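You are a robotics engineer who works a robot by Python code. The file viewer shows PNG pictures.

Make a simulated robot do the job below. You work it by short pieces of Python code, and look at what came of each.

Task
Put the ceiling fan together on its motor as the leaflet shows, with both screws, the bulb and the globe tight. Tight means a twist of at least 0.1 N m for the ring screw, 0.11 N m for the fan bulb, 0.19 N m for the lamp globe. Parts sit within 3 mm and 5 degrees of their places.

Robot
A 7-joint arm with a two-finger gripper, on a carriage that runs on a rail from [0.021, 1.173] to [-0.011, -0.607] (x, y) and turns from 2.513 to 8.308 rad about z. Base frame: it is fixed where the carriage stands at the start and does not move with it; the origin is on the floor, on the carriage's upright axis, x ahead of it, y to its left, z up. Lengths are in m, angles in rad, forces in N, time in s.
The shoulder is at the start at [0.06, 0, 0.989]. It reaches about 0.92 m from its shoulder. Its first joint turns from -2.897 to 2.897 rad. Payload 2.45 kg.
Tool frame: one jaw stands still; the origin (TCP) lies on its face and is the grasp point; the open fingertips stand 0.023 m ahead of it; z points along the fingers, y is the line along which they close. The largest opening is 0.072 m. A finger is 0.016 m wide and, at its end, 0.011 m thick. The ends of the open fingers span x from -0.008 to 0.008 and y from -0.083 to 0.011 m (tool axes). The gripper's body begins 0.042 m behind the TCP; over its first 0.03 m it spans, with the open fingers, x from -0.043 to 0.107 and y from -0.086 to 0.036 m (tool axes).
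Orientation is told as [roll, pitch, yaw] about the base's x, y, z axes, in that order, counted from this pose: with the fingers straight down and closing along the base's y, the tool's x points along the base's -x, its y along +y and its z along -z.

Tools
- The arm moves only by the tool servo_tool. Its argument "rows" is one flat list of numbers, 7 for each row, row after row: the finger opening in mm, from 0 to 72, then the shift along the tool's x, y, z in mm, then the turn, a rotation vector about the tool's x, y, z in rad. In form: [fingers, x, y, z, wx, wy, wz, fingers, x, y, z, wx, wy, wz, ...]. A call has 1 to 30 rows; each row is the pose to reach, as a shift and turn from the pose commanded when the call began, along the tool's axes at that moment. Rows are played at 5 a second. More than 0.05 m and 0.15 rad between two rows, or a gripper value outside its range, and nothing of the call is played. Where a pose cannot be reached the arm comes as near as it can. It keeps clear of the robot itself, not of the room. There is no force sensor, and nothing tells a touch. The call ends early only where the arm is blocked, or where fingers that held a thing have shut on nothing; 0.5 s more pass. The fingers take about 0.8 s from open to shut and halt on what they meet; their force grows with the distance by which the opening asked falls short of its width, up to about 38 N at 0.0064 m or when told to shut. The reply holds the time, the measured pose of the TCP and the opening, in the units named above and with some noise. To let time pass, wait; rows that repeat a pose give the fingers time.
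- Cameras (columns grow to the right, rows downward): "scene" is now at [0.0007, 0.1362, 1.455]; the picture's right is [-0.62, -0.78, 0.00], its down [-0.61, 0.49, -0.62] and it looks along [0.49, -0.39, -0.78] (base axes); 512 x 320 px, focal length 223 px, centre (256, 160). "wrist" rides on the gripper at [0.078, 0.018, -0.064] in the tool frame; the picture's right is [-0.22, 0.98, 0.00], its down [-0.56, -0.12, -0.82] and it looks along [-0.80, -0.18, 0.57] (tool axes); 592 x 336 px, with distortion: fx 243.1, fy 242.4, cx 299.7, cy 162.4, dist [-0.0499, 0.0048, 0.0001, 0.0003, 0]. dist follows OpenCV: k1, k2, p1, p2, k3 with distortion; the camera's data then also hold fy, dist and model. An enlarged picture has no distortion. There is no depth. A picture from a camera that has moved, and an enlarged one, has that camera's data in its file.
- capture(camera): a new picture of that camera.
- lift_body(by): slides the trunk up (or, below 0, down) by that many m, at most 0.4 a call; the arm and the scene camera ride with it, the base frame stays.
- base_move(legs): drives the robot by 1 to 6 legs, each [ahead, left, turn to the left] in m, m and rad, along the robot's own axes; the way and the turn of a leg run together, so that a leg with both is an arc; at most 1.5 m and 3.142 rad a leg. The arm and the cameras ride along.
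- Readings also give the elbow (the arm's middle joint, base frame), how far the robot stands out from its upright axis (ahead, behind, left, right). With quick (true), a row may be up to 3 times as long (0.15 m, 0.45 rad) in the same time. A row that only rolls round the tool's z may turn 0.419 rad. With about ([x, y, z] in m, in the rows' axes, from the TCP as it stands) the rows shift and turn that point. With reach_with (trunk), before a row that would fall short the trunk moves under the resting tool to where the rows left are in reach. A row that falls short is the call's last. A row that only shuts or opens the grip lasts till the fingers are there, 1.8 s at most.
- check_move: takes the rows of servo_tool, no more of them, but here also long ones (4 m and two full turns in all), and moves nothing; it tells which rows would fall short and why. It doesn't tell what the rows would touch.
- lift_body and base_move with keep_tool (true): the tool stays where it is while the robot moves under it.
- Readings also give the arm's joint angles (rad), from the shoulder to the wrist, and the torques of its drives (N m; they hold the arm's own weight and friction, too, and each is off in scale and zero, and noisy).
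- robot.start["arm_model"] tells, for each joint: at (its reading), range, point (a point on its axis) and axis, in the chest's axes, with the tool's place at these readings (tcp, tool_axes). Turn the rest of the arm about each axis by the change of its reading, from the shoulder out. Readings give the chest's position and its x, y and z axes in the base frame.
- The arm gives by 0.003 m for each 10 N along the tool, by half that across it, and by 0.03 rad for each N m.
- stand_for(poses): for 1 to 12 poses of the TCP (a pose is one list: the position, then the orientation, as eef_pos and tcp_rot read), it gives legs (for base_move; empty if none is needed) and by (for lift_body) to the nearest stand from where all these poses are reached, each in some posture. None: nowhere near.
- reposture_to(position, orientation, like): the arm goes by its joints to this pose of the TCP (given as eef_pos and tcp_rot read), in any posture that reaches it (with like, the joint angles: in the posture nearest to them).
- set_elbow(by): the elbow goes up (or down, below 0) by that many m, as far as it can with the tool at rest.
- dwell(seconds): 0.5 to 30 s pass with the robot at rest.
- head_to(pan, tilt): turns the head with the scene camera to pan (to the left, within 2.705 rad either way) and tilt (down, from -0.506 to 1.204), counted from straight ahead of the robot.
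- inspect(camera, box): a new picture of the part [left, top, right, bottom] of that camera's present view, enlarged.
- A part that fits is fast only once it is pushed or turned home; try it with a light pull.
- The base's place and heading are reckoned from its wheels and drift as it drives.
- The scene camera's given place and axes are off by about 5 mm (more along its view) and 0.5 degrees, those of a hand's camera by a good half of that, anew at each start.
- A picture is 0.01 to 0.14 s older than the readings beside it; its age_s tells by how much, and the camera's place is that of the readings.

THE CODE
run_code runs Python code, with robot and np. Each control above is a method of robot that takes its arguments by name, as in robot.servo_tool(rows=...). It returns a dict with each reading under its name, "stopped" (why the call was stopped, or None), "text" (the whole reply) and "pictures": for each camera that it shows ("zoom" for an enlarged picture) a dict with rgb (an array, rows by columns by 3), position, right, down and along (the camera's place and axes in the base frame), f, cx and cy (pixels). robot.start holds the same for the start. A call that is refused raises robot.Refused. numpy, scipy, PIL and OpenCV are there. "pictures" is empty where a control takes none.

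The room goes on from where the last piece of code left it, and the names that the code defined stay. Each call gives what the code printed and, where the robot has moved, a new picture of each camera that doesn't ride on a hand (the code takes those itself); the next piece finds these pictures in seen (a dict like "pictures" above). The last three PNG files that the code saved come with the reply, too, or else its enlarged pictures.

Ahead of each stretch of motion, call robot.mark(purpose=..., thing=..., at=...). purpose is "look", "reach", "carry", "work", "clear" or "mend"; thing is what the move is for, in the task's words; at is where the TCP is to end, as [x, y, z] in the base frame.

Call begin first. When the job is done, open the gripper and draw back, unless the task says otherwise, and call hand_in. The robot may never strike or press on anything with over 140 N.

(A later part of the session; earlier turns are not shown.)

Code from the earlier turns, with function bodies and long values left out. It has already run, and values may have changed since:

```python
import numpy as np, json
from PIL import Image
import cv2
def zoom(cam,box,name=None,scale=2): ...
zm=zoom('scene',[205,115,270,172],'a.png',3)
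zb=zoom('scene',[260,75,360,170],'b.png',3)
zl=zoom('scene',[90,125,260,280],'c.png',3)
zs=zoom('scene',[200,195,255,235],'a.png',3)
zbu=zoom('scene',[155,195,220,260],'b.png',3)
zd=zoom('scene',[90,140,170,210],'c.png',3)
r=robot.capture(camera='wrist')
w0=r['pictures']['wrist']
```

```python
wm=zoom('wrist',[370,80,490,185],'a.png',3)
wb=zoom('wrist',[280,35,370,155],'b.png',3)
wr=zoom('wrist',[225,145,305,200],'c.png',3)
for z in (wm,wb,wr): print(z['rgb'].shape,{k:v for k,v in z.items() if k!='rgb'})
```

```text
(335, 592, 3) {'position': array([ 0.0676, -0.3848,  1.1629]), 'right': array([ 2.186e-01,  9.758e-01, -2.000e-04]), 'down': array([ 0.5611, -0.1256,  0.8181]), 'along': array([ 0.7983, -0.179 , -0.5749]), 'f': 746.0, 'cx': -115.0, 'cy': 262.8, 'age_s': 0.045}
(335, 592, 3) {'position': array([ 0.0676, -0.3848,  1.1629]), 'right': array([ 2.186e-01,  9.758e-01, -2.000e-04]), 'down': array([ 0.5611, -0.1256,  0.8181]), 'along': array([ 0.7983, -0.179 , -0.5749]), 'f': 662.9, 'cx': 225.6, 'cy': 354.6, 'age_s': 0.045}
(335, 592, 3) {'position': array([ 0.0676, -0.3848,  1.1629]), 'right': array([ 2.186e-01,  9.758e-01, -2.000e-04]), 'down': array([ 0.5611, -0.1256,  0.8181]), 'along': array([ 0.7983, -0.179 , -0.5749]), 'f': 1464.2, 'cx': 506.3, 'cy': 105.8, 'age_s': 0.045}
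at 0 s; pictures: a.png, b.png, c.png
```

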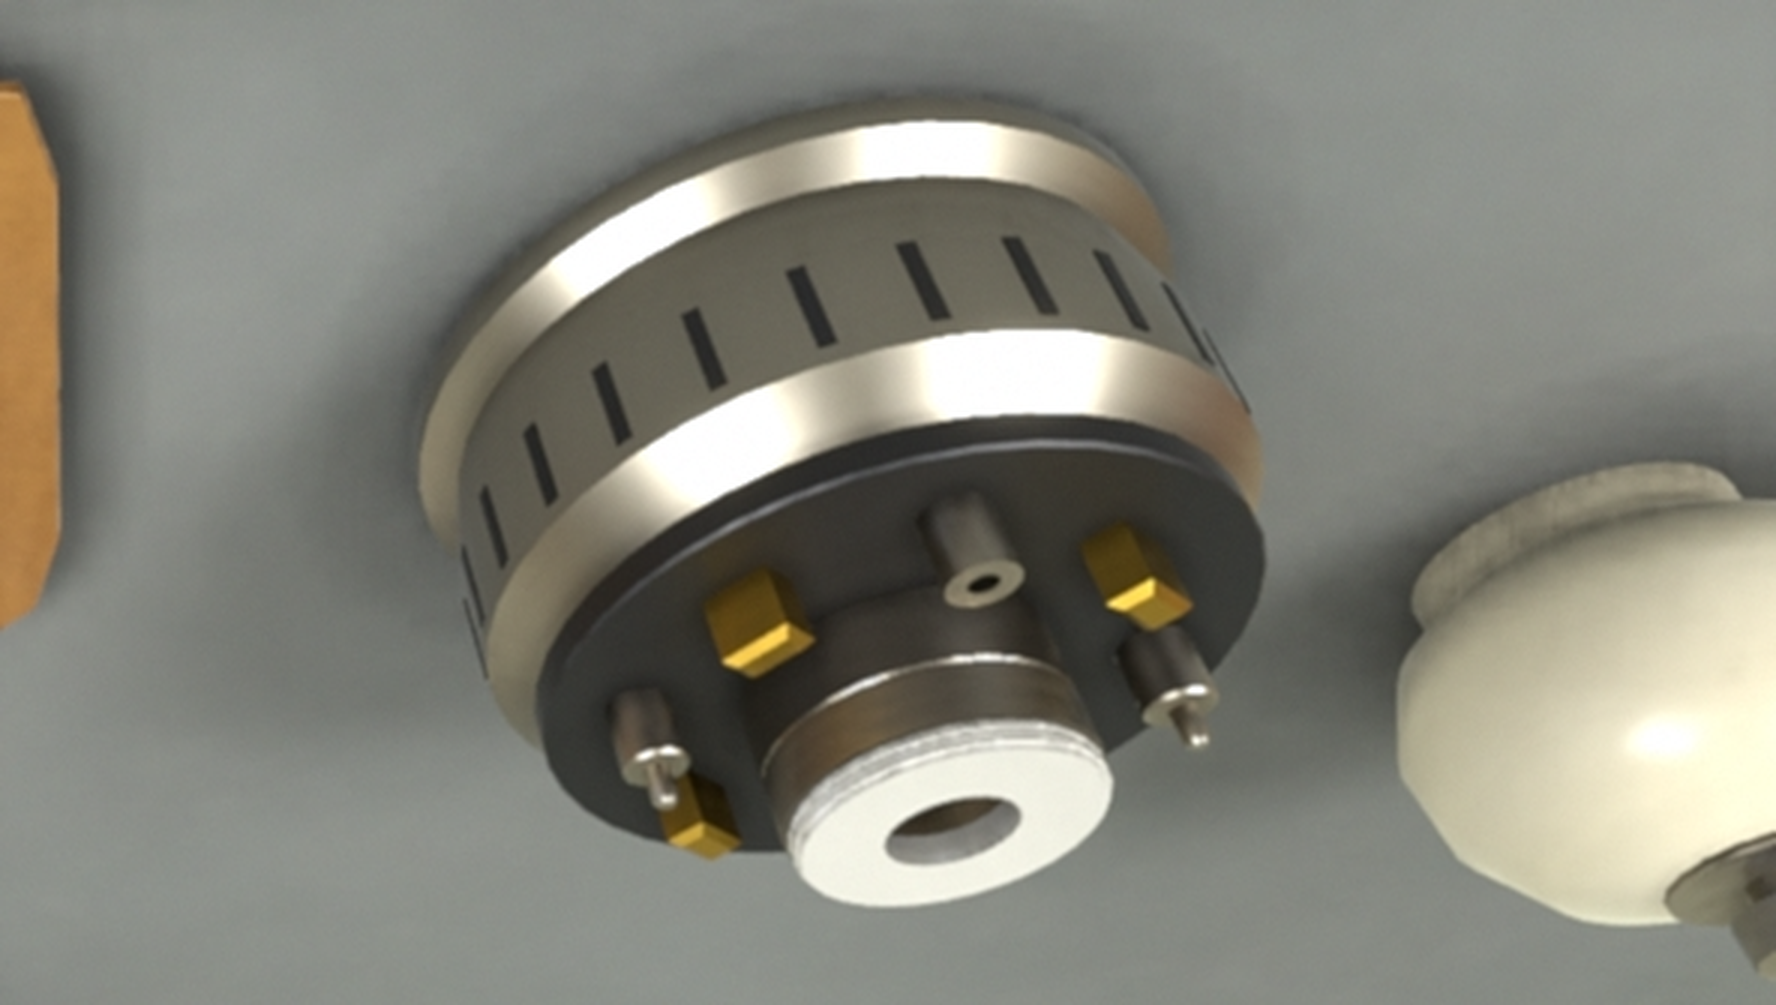

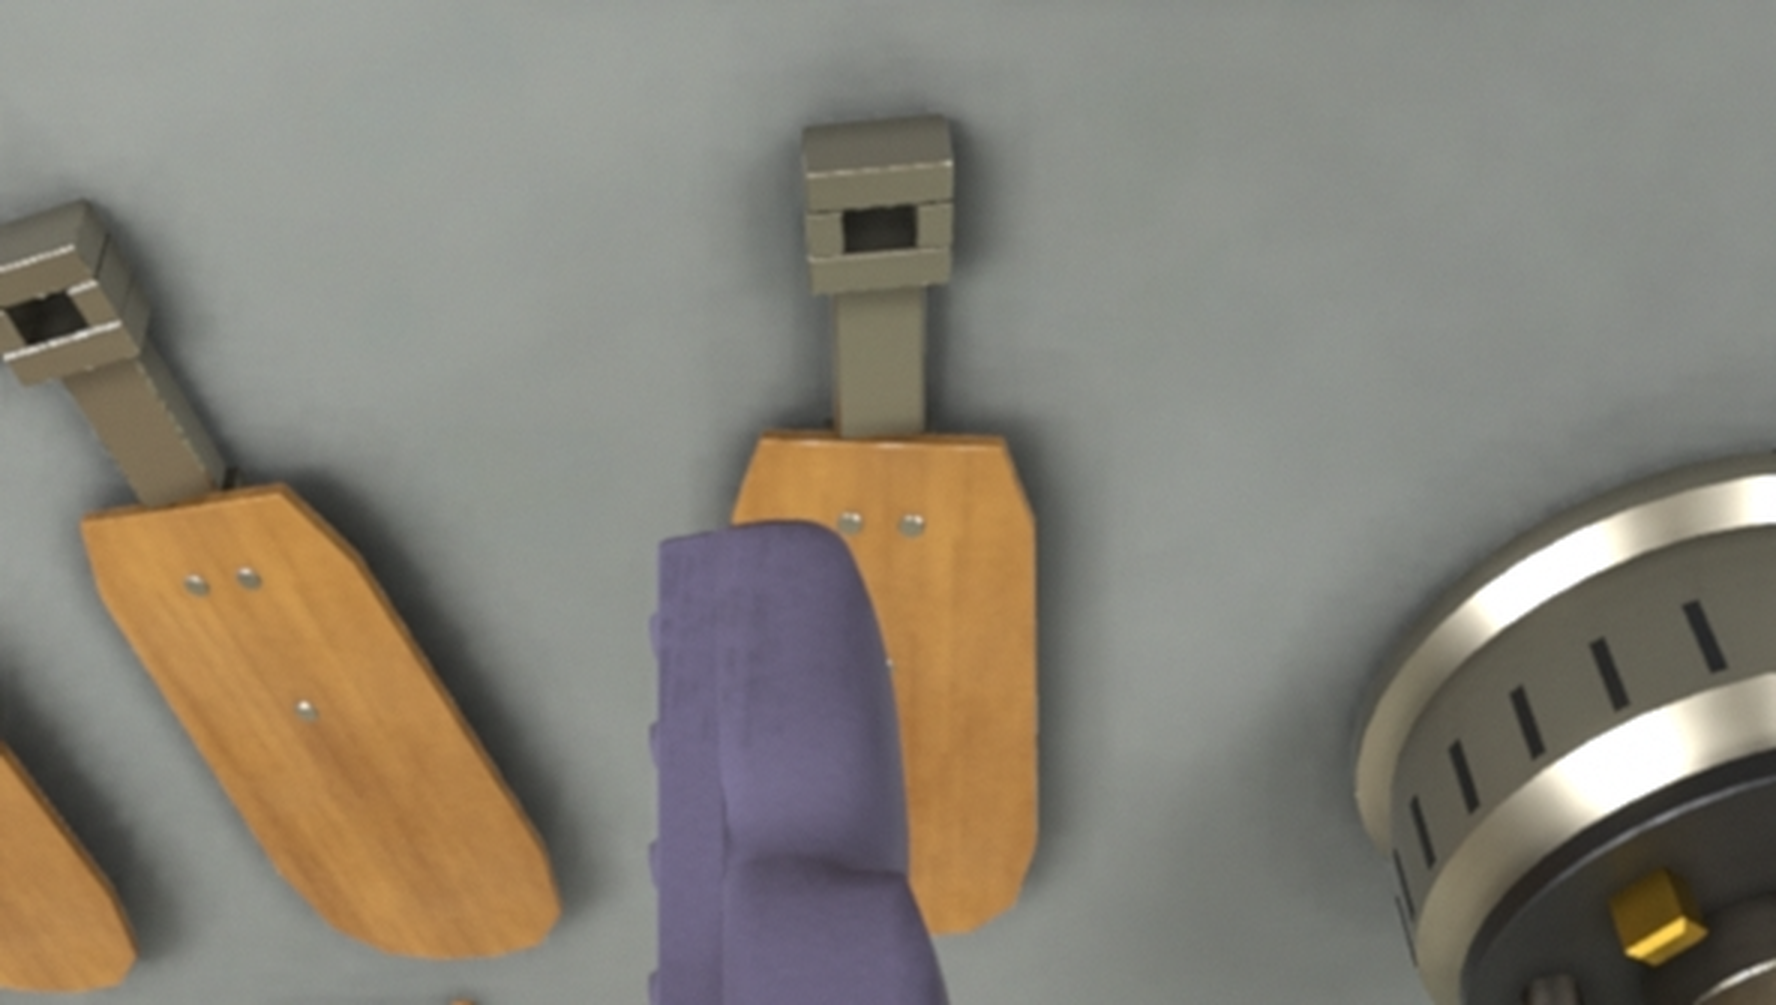

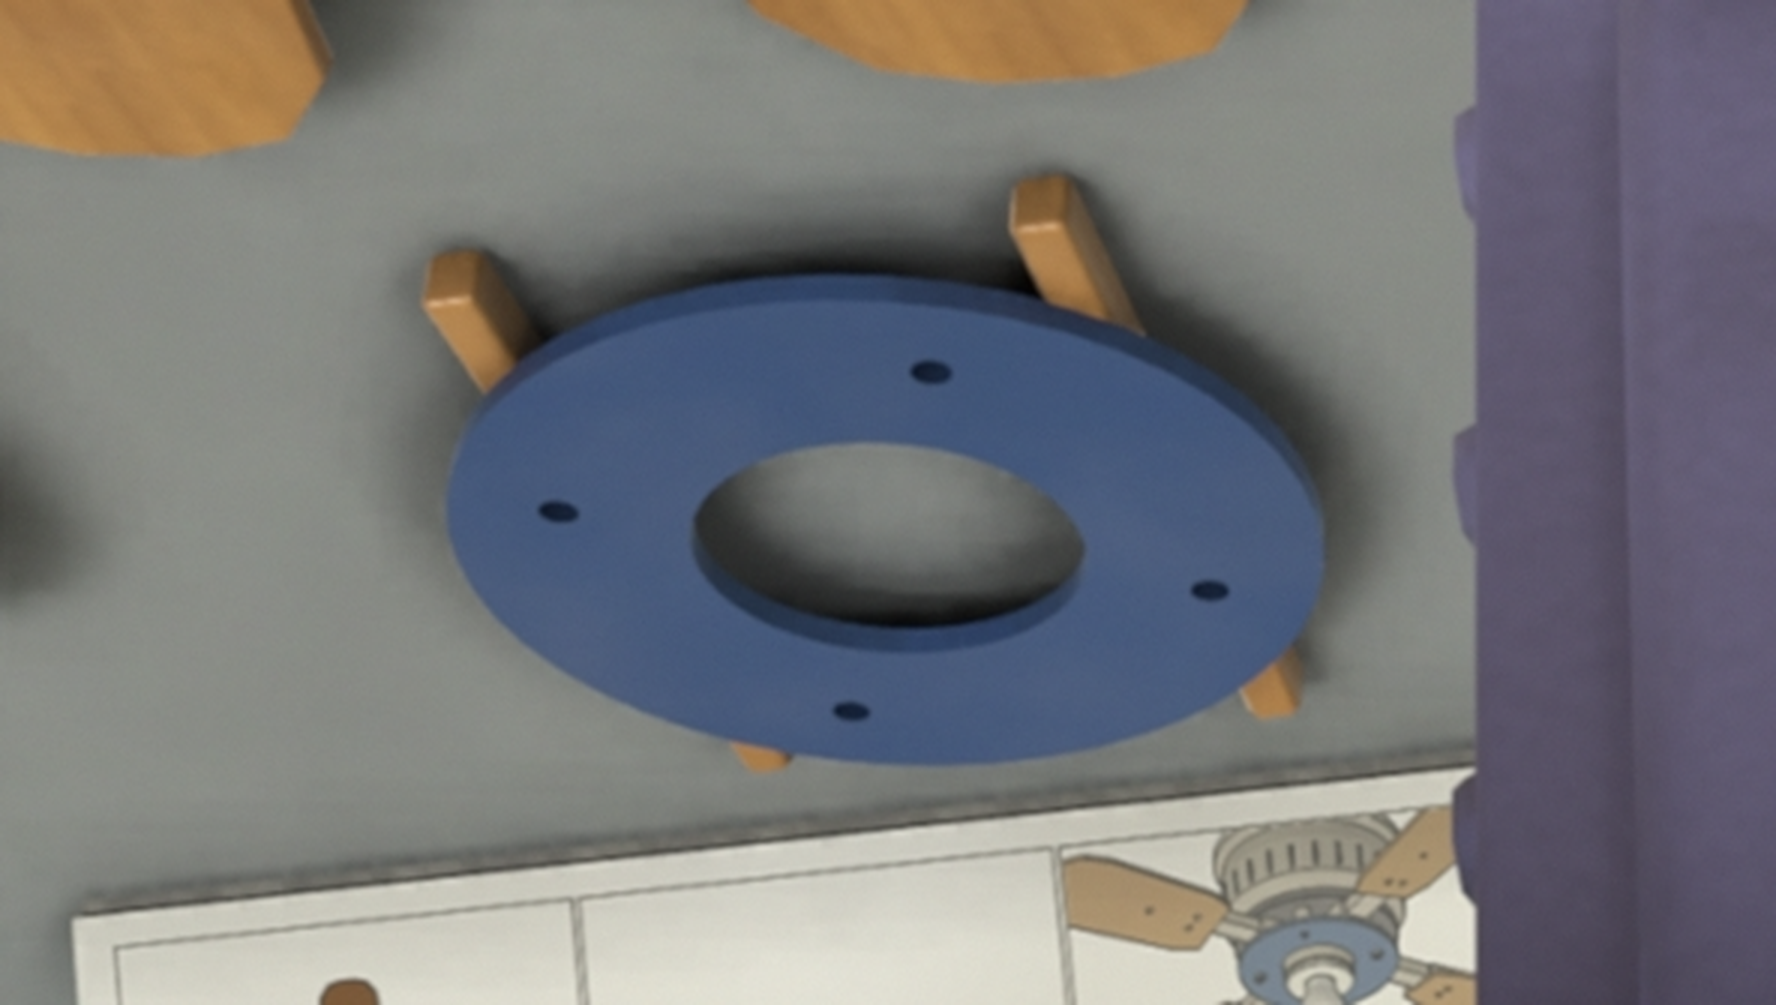

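```python
from scipy.spatial.transform import Rotation as Rot
from scipy.optimize import least_squares
np.set_printoptions(precision=4,suppress=True,linewidth=150)
def ray(p,u,v,s=1):
    u=u/s;v=v/s
    x=(u-p['cx'])/p['f'];y=(v-p['cy'])/p.get('fy',p['f'])
    if 'dist' in p:
        q=cv2.undistortPoints(np.array([[[x,y]]],float),np.eye(3),np.array(p['dist'],float))[0,0];x,y=q
    d=np.array(p['along'])+x*np.array(p['right'])+y*np.array(p['down'])
    return np.array(p['position'],float),d/np.linalg.norm(d)
def onz(p,u,v,z,s=1):
    o,d=ray(p,u,v,s);return o+d*(z-o[2])/d[2]
def tri(*rays):
    A=np.zeros((3,3));b=np.zeros(3)
    for o,d in rays:
        M=np.eye(3)-np.outer(d,d);A+=M;b+=M@o
    X=np.linalg.solve(A,b)
    return X,[float(np.linalg.norm(np.cross(X-o,d))*1000).__round__(2) for o,d in rays]
def proj(p,X,s=1):
    X=np.atleast_2d(X)-np.array(p['position'])
    z=X@p['along'];x=X@p['right']/z;y=X@p['down']/z
    if 'dist' in p:
        k1,k2,p1,p2,k3=p['dist'];r2=x*x+y*y;c=1+k1*r2+k2*r2**2+k3*r2**3
        x,y=x*c+2*p1*x*y+p2*(r2+2*x*x),y*c+p1*(r2+2*y*y)+2*p2*x*y
    return np.stack([x*p['f']+p['cx'],y*p.get('fy',p['f'])+p['cy']],1)*s
pairs={'sock':((731,187),(953,830)),'postA':((884,413),(984,583)),'pin1':((523,347),(1198,742)),'pin2':((940,138),(664,803)),'lugF':((695,447),(1165,610)),'lugR':((979,295),(772,652))}
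for k,(a,b) in pairs.items(): print(k,*tri(ray(zm,*a,3),ray(wm,*b,3)))
pairs={'h1':((601,258),(930,372)),'h2':((671,179),(558,511)),'h3':((534,132),(851,711)),'h4':((462,207),(1210,590))}
for k,(a,b) in pairs.items(): print(k,*tri(ray(zb,*a,3),ray(wr,*b,3)))
pairs={'r1':((612,689),(912,524)),'r2':((641,679),(850,522)),'hole':((755,810),(880,229)),'r3b':((840,480),(307,711)),'corner':((740,876),(948,117))}
for k,(a,b) in pairs.items(): print(k,*tri(ray(zb,*a,3),ray(wb,*b,3)))
```

```text
sock [ 0.5361 -0.1904  0.8793] [3.05, 3.05]
postA [ 0.4795 -0.1893  0.8537] [3.16, 3.16]
pin1 [ 0.5379 -0.1339  0.8627] [2.89, 2.89]
pin2 [ 0.5352 -0.2478  0.8629] [3.76, 3.76]
lugF [ 0.496  -0.1501  0.8549] [3.08, 3.08]
lugR [ 0.4957 -0.2284  0.8532] [2.9, 2.9]
h1 [ 0.6249 -0.6073  0.752 ] [4.77, 4.77]
h2 [ 0.6484 -0.6817  0.7539] [4.95, 4.95]
h3 [ 0.7254 -0.6564  0.7528] [5.26, 5.26]
h4 [ 0.7004 -0.581   0.7522] [4.82, 4.82]
r1 [ 0.4084 -0.3989  0.753 ] [3.71, 3.71]
r2 [ 0.4063 -0.4145  0.7507] [3.74, 3.74]
hole [ 0.3242 -0.3959  0.7539] [3.47, 3.47]
r3b [ 0.4367 -0.5744  0.7531] [4.31, 4.31]
corner [ 0.3116 -0.3781  0.7369] [3.33, 3.33]
at 0 s; pictures: none, as the robot has not moved
```

```python
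wb2=zoom('wrist',[130,50,300,190],'a.png',3)
ws=zoom('wrist',[520,0,592,50],'b.png',3)
wg=zoom('wrist',[470,95,592,190],'c.png',3)
for i in range(5):
    r=robot.capture(camera='wrist');p=r['pictures']['wrist'];print(p['position'],p['along'],list(r.keys()))
```

```text
[ 0.0676 -0.3848  1.1629] [ 0.7983 -0.179  -0.5749] ['stopped', 'text', 'taken', 'pictures']
[ 0.0676 -0.3848  1.1629] [ 0.7983 -0.179  -0.5749] ['stopped', 'text', 'taken', 'pictures']
[ 0.0676 -0.3848  1.1629] [ 0.7983 -0.179  -0.5749] ['stopped', 'text', 'taken', 'pictures']
[ 0.0676 -0.3848  1.1629] [ 0.7983 -0.179  -0.5749] ['stopped', 'text', 'taken', 'pictures']
[ 0.0676 -0.3848  1.1629] [ 0.7983 -0.179  -0.5749] ['stopped', 'text', 'taken', 'pictures']
at 0 s; pictures: a.png, b.png, c.png
```

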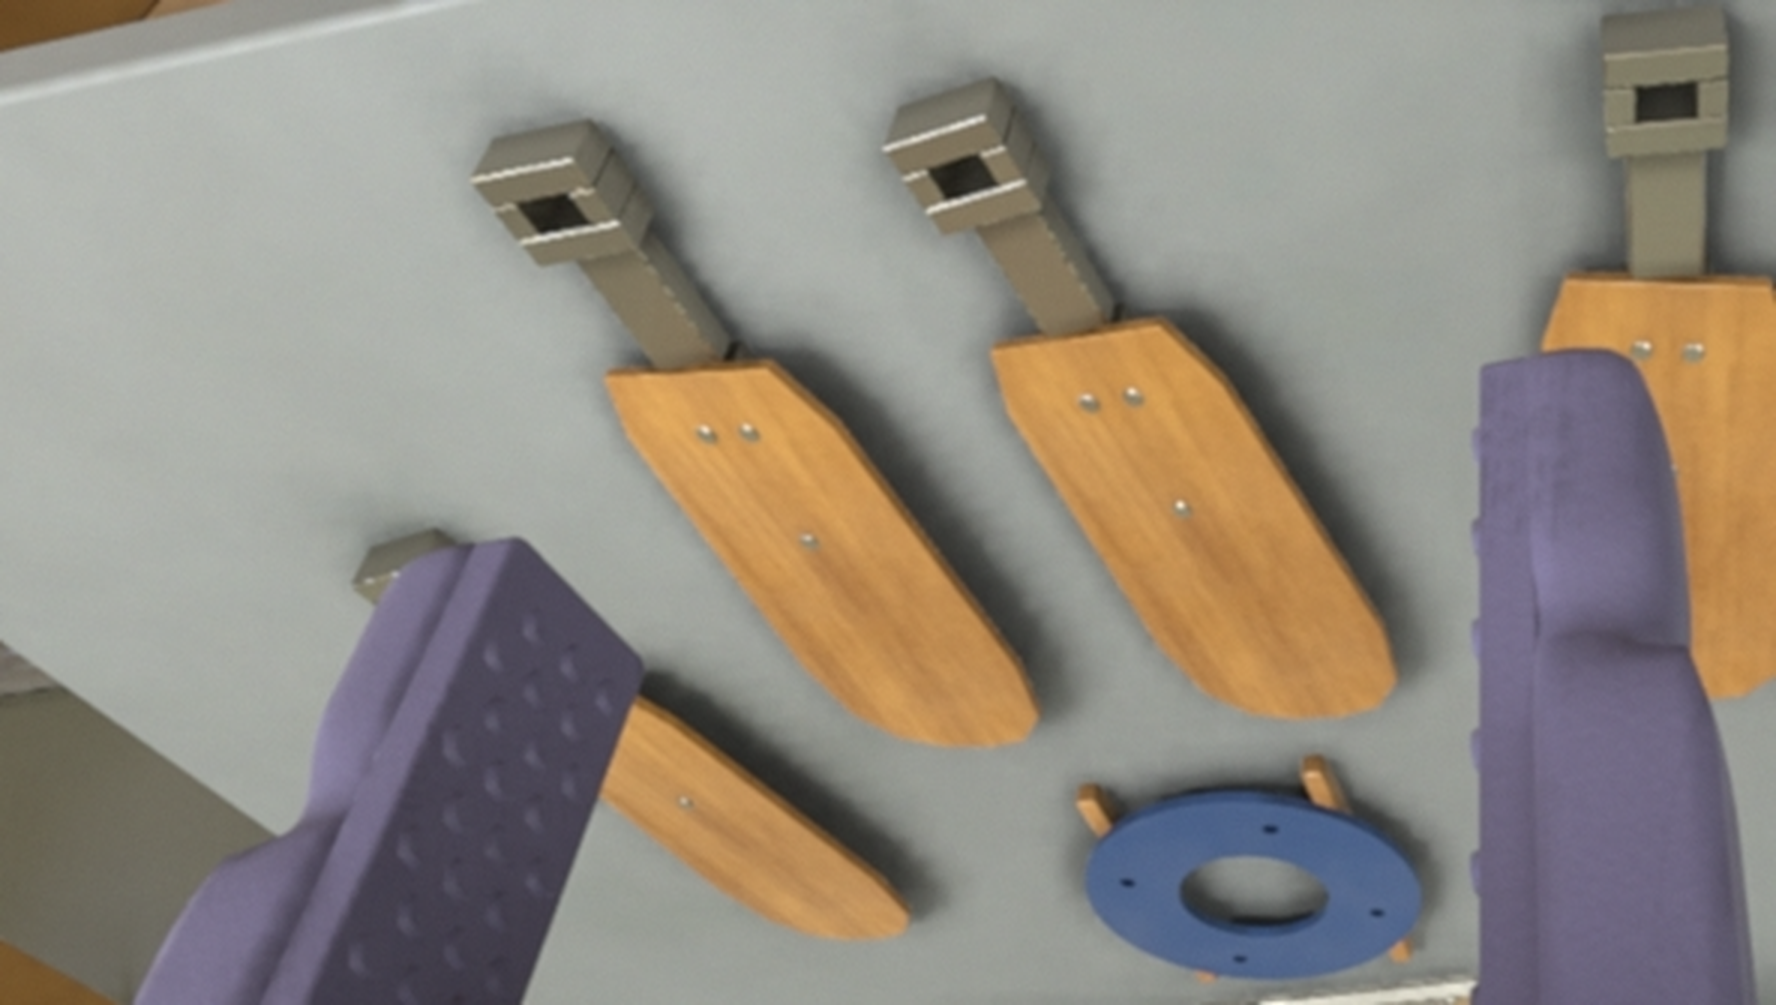

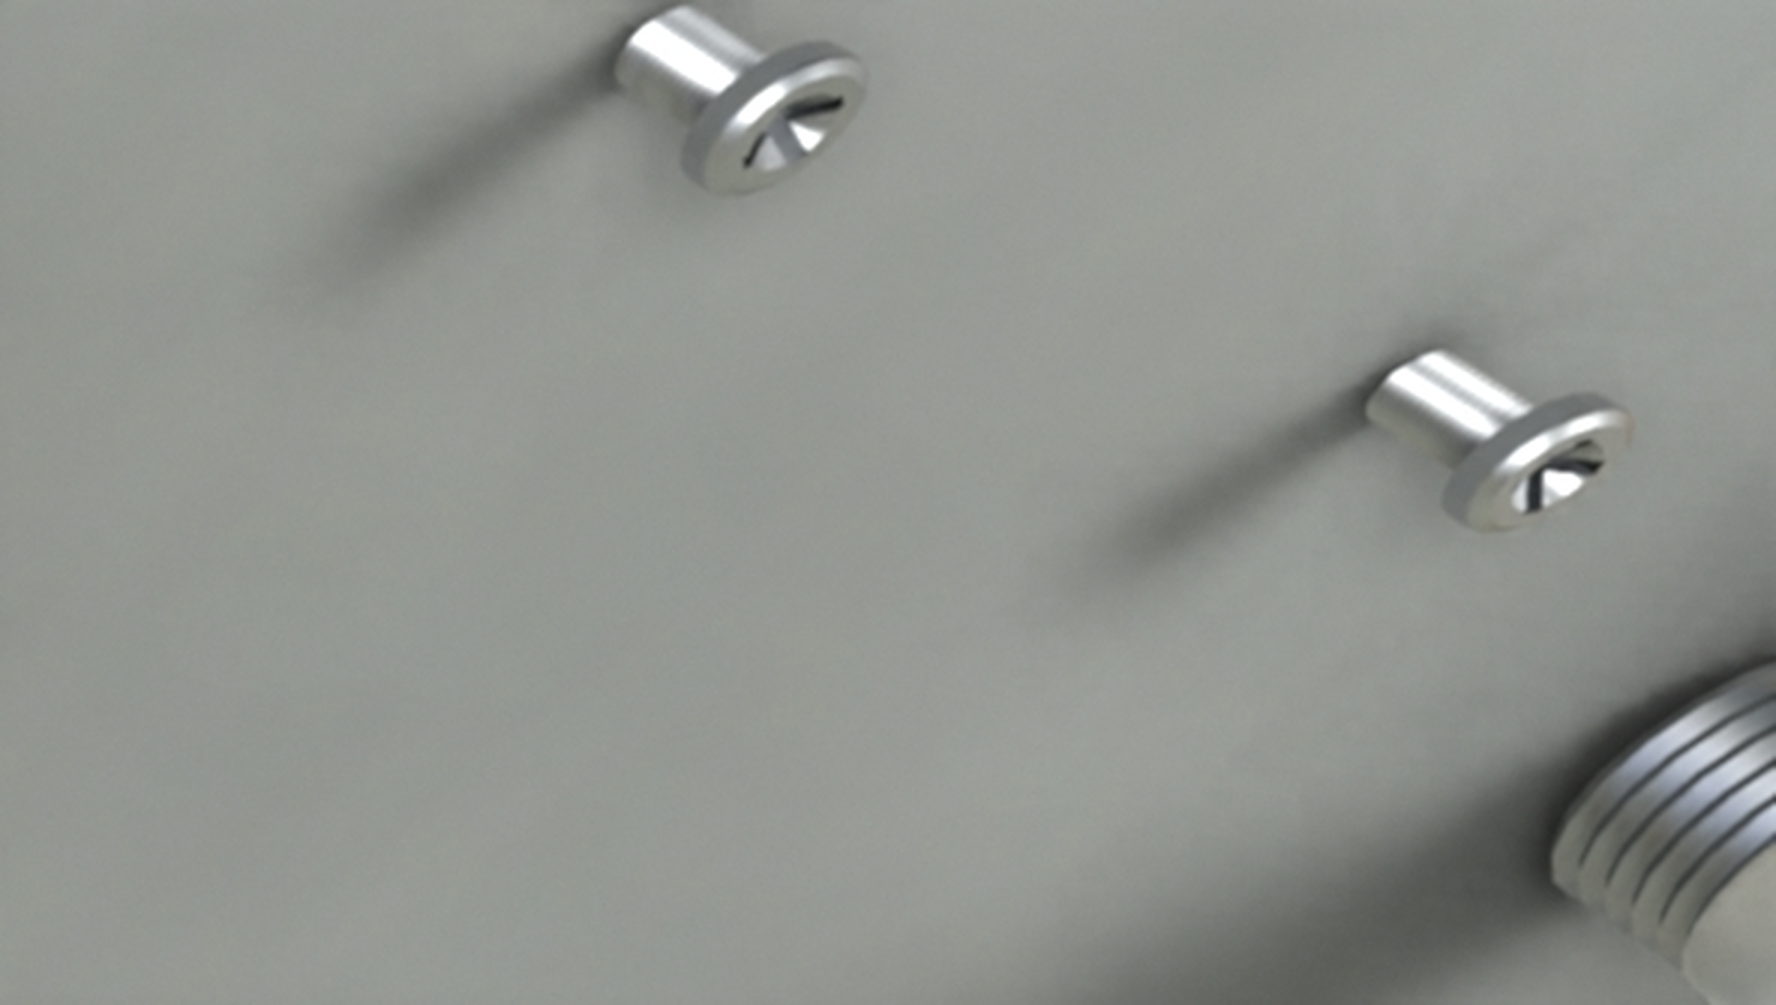

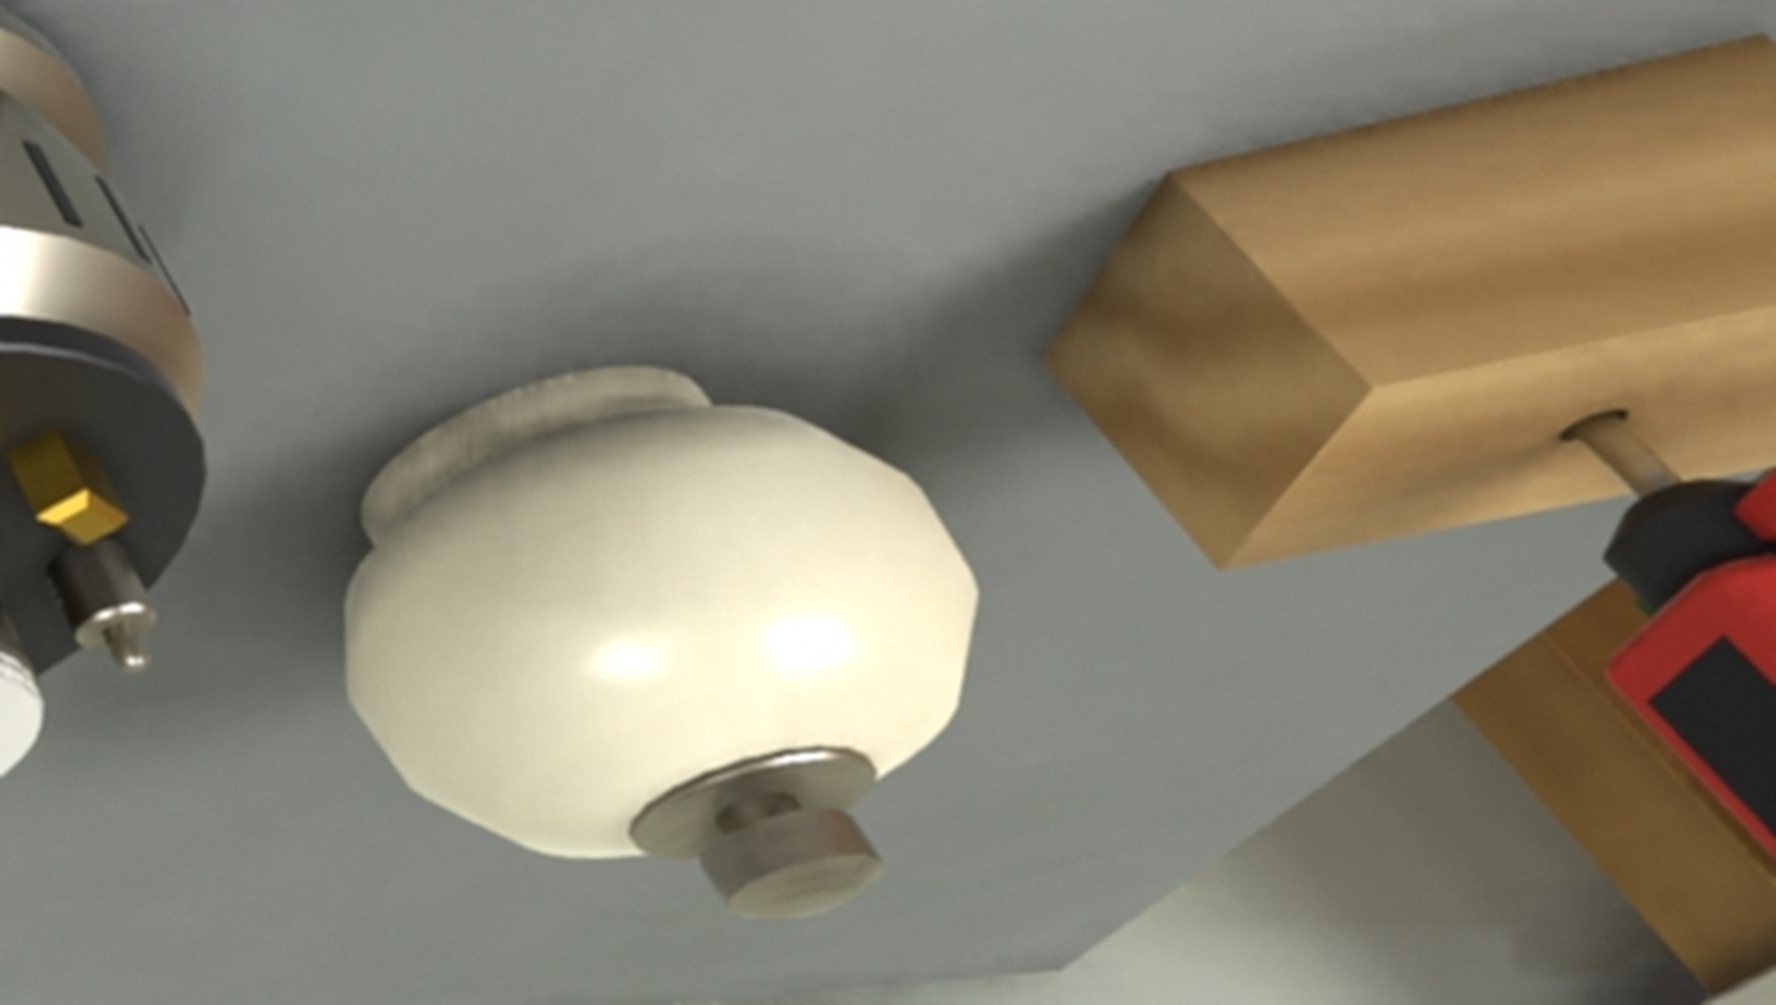

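```python
print('screwA head',*tri(ray(zs,1096,405,3),ray(ws,790,128,3)))
print('screwA tip',*tri(ray(zs,1104,470,3),ray(ws,655,45,3)))
print('screwB head',*tri(ray(zs,379,523,3),ray(ws,1555,476,3)))
print('screwB tip',*tri(ray(zs,401,585,3),ray(ws,1405,385,3)))
print('globe knob',*tri(ray(zl,684,83,3),ray(wg,803,885,3)))
print('driver hole',*tri(ray(zd,796,557,3),ray(wg,1595,428,3)))
print('blk top corner',*tri(ray(zd,1055,503,3),ray(wg,1372,388,3)),'bottom',*tri(ray(zd,1148,648,3),ray(wg,1172,173,3)))
for k,(a,b) in {'b1':((1666,101),(1673,467)),'b2':((963,178),(1182,507)),'b3':((553,213),(808,540)),'b4':((440,600),(686,801))}.items():
    A=onz(wb2,*a,0.753,3);B=onz(wb2,*b,0.753,3);print(k,A,B,np.degrees(np.arctan2(*(B-A)[[1,0]])),np.linalg.norm(B-A))
print('b4 rivet',*tri(ray(zb,1013,156,3),ray(wb2,686,801,3)))
print('b2 tip',onz(wb2,1325,718,0.753,3))
print('bulb',onz(zbu,805,345,0.737,3))
p=robot.start['pictures']['scene']
for uv in [(66,147),(117,319),(298,51),(290,193)]: print('table',onz(p,*uv,0.735))
print('table c',onz(w0,45,165,0.735,2))
print('leaflet',onz(p,246,100,0.735),onz(p,303,73,0.735))
am=robot.start['arm_model']
Q0=np.array(am['at']);PT=np.array(am['point']);AX=np.array(am['axis']);AX/=np.linalg.norm(AX,axis=1)[:,None];RG=np.array(am['range'])
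def fk(q,full=False):
    R=np.eye(3);t=np.zeros(3);pts=[];axs=[]
    for i in range(7):
        pts.append(R@PT[i]+t);axs.append(R@AX[i])
        Ri=Rot.from_rotvec(AX[i]*(q[i]-Q0[i])).as_matrix()
        t=t+R@(PT[i]-Ri@PT[i]);R=R@Ri
    P=R@np.array(am['tcp'])+t;Rt=R@np.array(am['tool_axes']).T
    return (P,Rt,np.array(pts),np.array(axs)) if full else (P,Rt)
P,Rt,pts,axs=fk(np.zeros(7),True);print(P,Rt,pts,axs,sep='\n')
```

```text
screwA head [ 0.2944 -0.0315  0.7533] [3.05, 3.05]
screwA tip [ 0.2942 -0.0312  0.7341] [3.72, 3.72]
screwB head [0.3429 0.057  0.7527] [3.29, 3.29]
screwB tip [0.3427 0.0572 0.7333] [3.73, 3.73]
globe knob [0.6663 0.0509 0.865 ] [4.11, 4.11]
driver hole [0.6075 0.2081 0.8014] [3.47, 3.47]
blk top corner [0.582  0.15   0.8012] [3.03, 3.03] bottom [0.5813 0.1504 0.7322] [3.65, 3.65]
b1 [ 0.3283 -0.3968  0.753 ] [ 0.4592 -0.4126  0.753 ] -6.878435046793291 0.13180860833608352
b2 [ 0.3089 -0.5899  0.753 ] [ 0.4411 -0.5771  0.753 ] 5.5127473414525685 0.1328280620796069
b3 [ 0.2939 -0.7081  0.753 ] [ 0.4278 -0.7092  0.753 ] -0.4755736625375805 0.1338566408306865
b4 [ 0.4265 -0.8556  0.753 ] [ 0.5575 -0.8446  0.753 ] 4.784578686186627 0.13149110733281294
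b4 rivet [ 0.5467 -0.8336  0.7571] [4.59, 4.59]
b2 tip [ 0.5622 -0.5645  0.753 ]
bulb [0.3871 0.1155 0.737 ]
table [1.014  0.3783 0.735 ]
table [0.257 0.4   0.735]
table [ 1.0017 -1.0224  0.735 ]
table [ 0.247  -0.2204  0.735 ]
table c [ 0.2317 -1.0433  0.735 ]
leaflet [ 0.7926 -0.4278  0.735 ] [ 0.7895 -0.8506  0.735 ]
[0.0599 0.0001 0.9116]
[[ 1.     -0.0001 -0.    ]
 [ 0.0001  1.      0.0001]
 [ 0.     -0.0001  1.    ]]
[[ 0.06    0.     -0.1684]
 [ 0.06    0.     -0.    ]
 [ 0.06    0.      0.1217]
 [ 0.0982  0.0001  0.4059]
 [ 0.06    0.      0.5096]
 [ 0.0599  0.      0.73  ]
 [ 0.0599  0.      0.8   ]]
[[ 0.      0.     -1.    ]
 [-0.0001  1.      0.    ]
 [-0.0001 -0.      1.    ]
 [-0.0001  1.     -0.    ]
 [-0.0002  0.      1.    ]
 [-0.0001  0.866   0.5001]
 [-0.      0.0001  1.    ]]
at 0 s; pictures: none, as the robot has not moved
```

```python
RD=np.diag([-1.,1,-1])
def R_of(rpy): return Rot.from_euler('xyz',rpy).as_matrix()@RD
def rpy_of(R): return Rot.from_matrix(R@RD).as_euler('xyz')
def Ryaw(y): return R_of([0,0,y])
print(robot.stand_for(poses=[[0.46,-0.84,0.76,0,0,0.08],[0.36,-0.39,0.76,0,0,-0.12],[0.63,-0.61,0.775,0,0,1.2],[0.6,-0.13,0.86,0,0,0.78],[0.47,-0.13,0.86,0,0,2.36],[0.47,-0.25,0.86,0,0,-2.36]])['text'])
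robot.mark(purpose='reach',thing='fan blade',at=[0.33,-0.70,0.76])
r=robot.base_move(legs=[[-0.006,-0.33,0]])
print(r['text']);last=r
```

```text
legs: [[-0.0077, -0.4296, 0.0]]
by: 0.0
time: 2.4
eef_pos: [0.1368, -0.7333, 1.0994]
tcp_rot: [0.002, 0.0, -0.009]
grip_width: 0.0723
joint angles: [1.508, 0.159, 0.169, 1.854, -0.405, 1.337, -1.705]
joint torques: [1.4, -13.15, 0.91, -10.01, 0.07, -0.23, 0.29]
elbow: [0.0642, -0.4293, 1.3843]
trunk travel left (down, up): [-0.472, 0.118]
robot x, y, heading: [-0.0074, -0.331, -0.011]
stands out: [0.218, 0.228, 1.715, 0.488]
chest position: [-0.0062, -0.3311, 0.989]
chest axes: [[1.0, -0.0077, 0.0001], [0.0077, 1.0, 0.0001], [-0.0001, -0.0001, 1.0]]
head pan, tilt: [-0.672, 0.901]
at 2 s; pictures: scene
```

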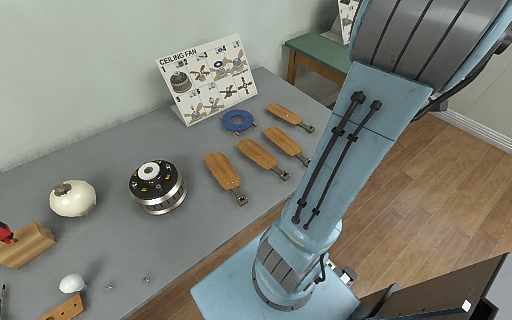

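```python
V={}   # all views
for n,z in dict(zm=zm,zb=zb,zl=zl,zs=zs,zbu=zbu,zd=zd).items(): z['cam']='scene';z['pose']=0;V[n]=z
for n,z in dict(wm=wm,wb=wb,wr=wr,wb2=wb2,ws=ws,wg=wg).items(): z['cam']='wrist';z['pose']=0;V[n]=z
POSES=[robot.start,last]
def Z(name,cam,box,f=None,scale=3):
    z=zoom(cam,[int(round(b)) for b in box],f,scale);z['cam']=cam;z['pose']=len(POSES)-1;V[name]=z;return z
def C(name,cam='wrist',f=None,scale=2):
    z=robot.capture(camera=cam)['pictures'][cam];z['cam']=cam;z['pose']=len(POSES)-1;V[name]=z
    if f:
        im=Image.fromarray(z['rgb']); im.resize((im.width*scale,im.height*scale),Image.LANCZOS).save(f)
    return z
def ZA(name,cam,X,half,f=None,scale=3):
    p=robot.capture(camera=cam)['pictures'][cam]
    u,v=proj(p,X)[0];H,W=p['rgb'].shape[:2]
    d=(np.array(X)-p['position'])@p['along'];h=half/d*p['f']
    box=[max(0,u-h),max(0,v-h),min(W,u+h),min(H,v+h)]
    return Z(name,cam,box,f,scale)
w1=C('w1',f='a.png')
for p,r in ((w0,robot.start),(w1,last)):
    R=R_of(r['tcp_rot']);print(R.T@(p['position']-r['eef_pos']),R.T@p['right'],R.T@p['down'],R.T@p['along'])
ZA('s1m','scene',[0.536,-0.19,0.84],0.09,'b.png')
Z('s1b','scene',[200,95,325,210],'c.png');
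```

```text
[ 0.0787  0.0174 -0.0635] [-0.2186  0.9758 -0.001 ] [-0.5603 -0.1264 -0.8185] [-0.7989 -0.1784  0.5743]
[ 0.0774  0.018  -0.064 ] [-0.2168  0.9763  0.0016] [-0.5598 -0.123  -0.8194] [-0.7997 -0.1786  0.5731]
at 2 s; pictures: a.png, b.png, c.png
```

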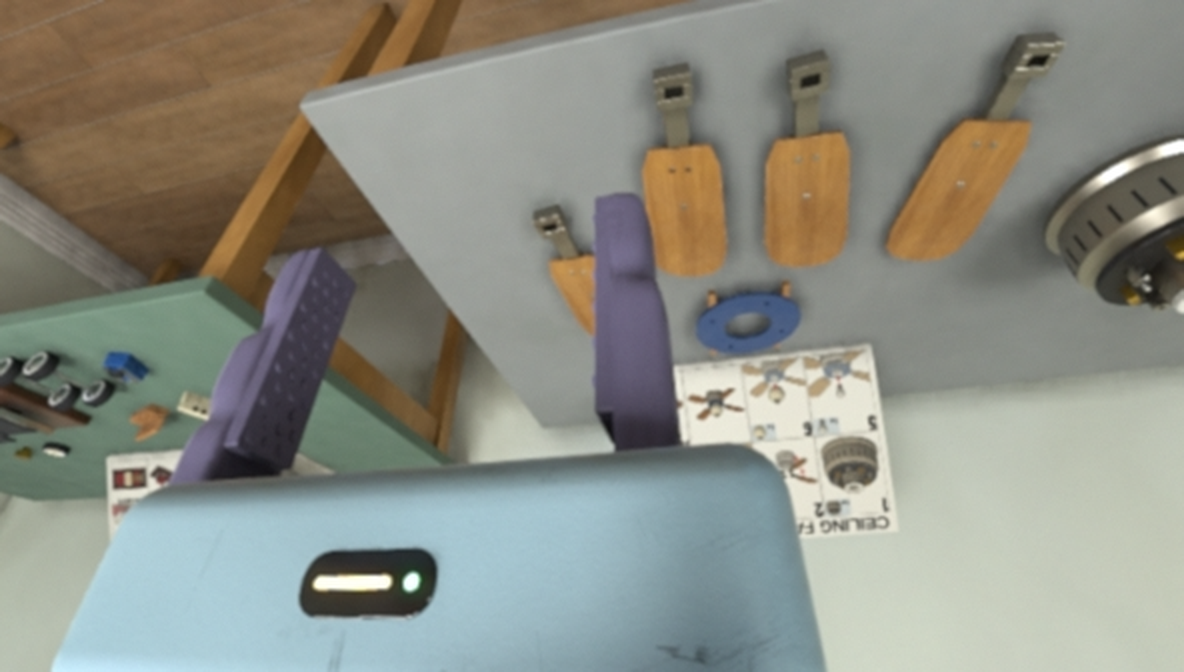

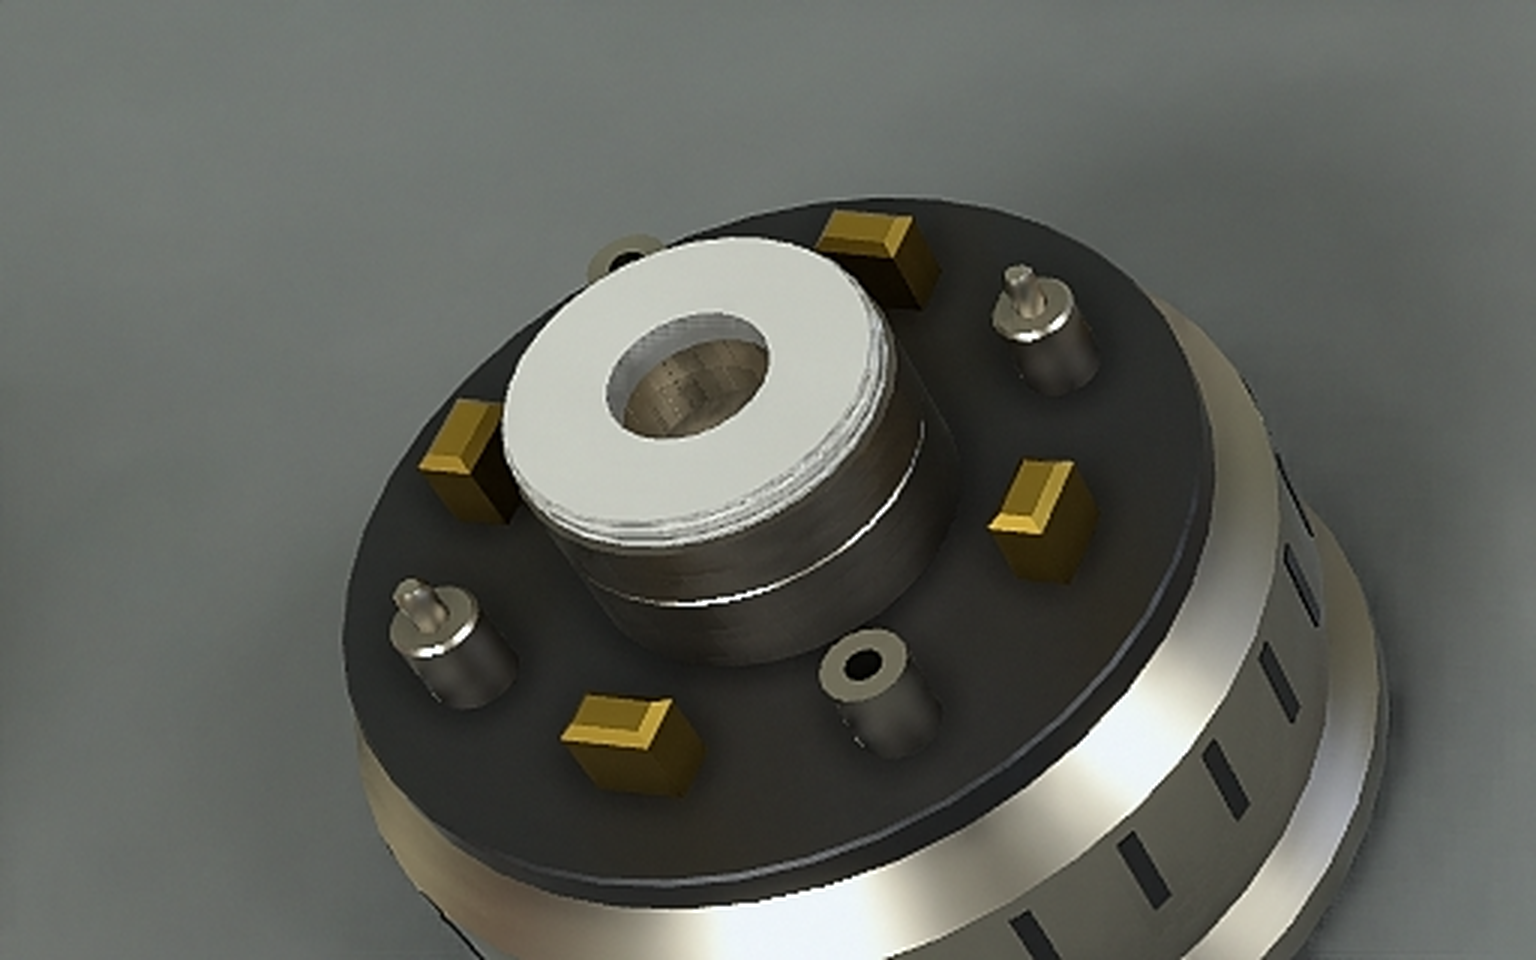

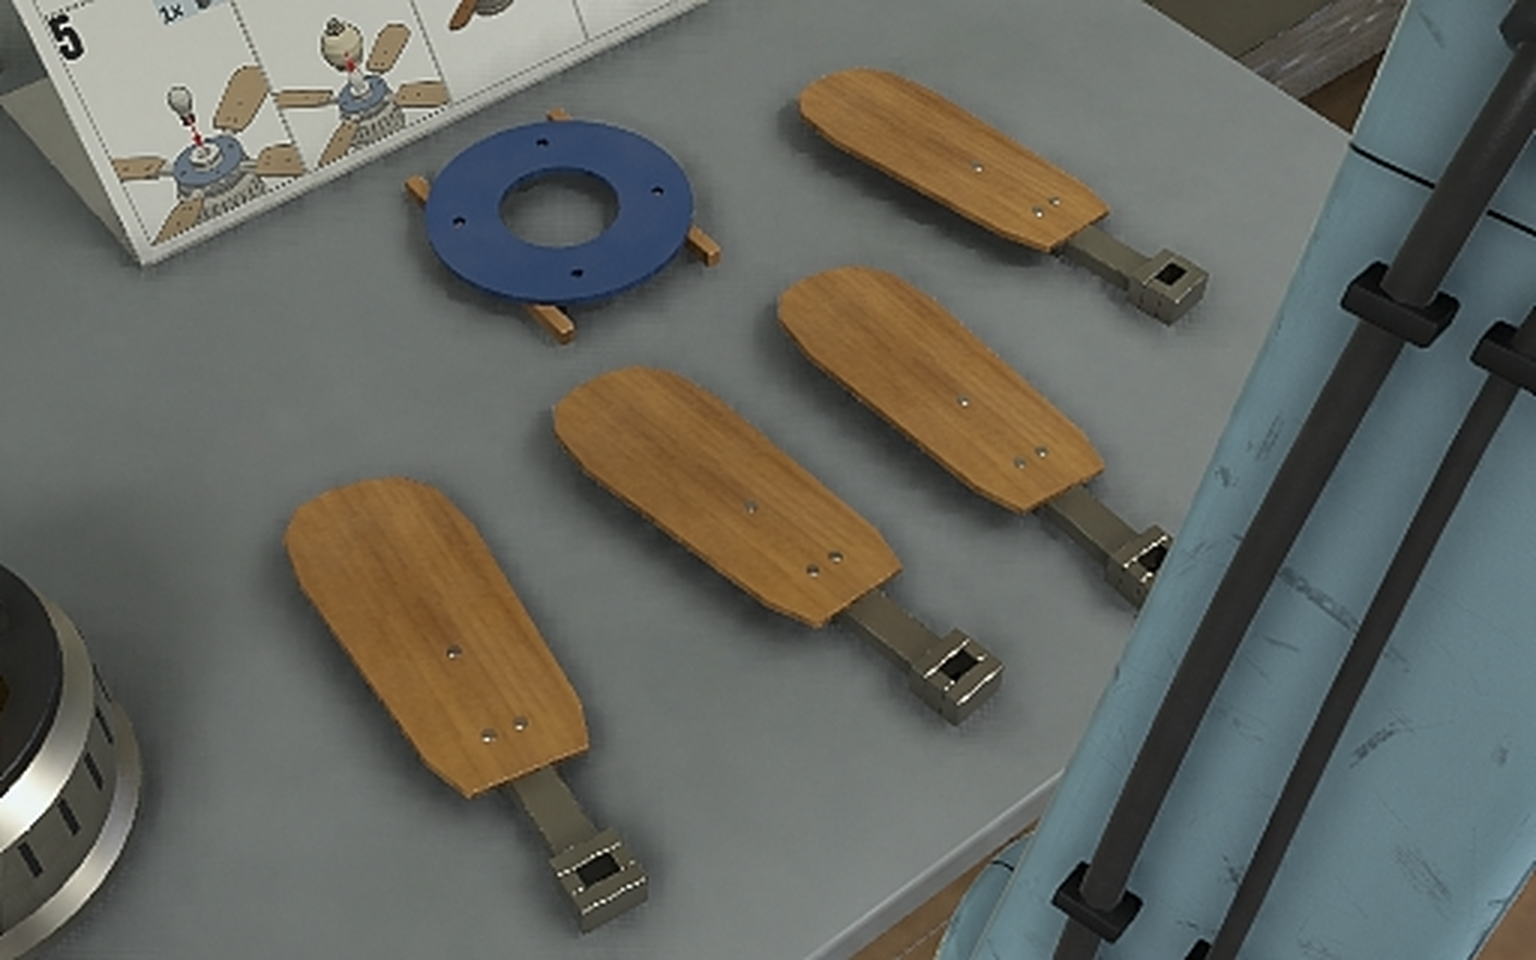

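```python
Z('w1a','wrist',[310,20,440,115],'a.png')
Z('w1r','wrist',[340,135,410,185],'b.png')
Z('w1c','wrist',[440,10,592,160],'c.png');
```

```text
at 2 s; pictures: a.png, b.png, c.png
```

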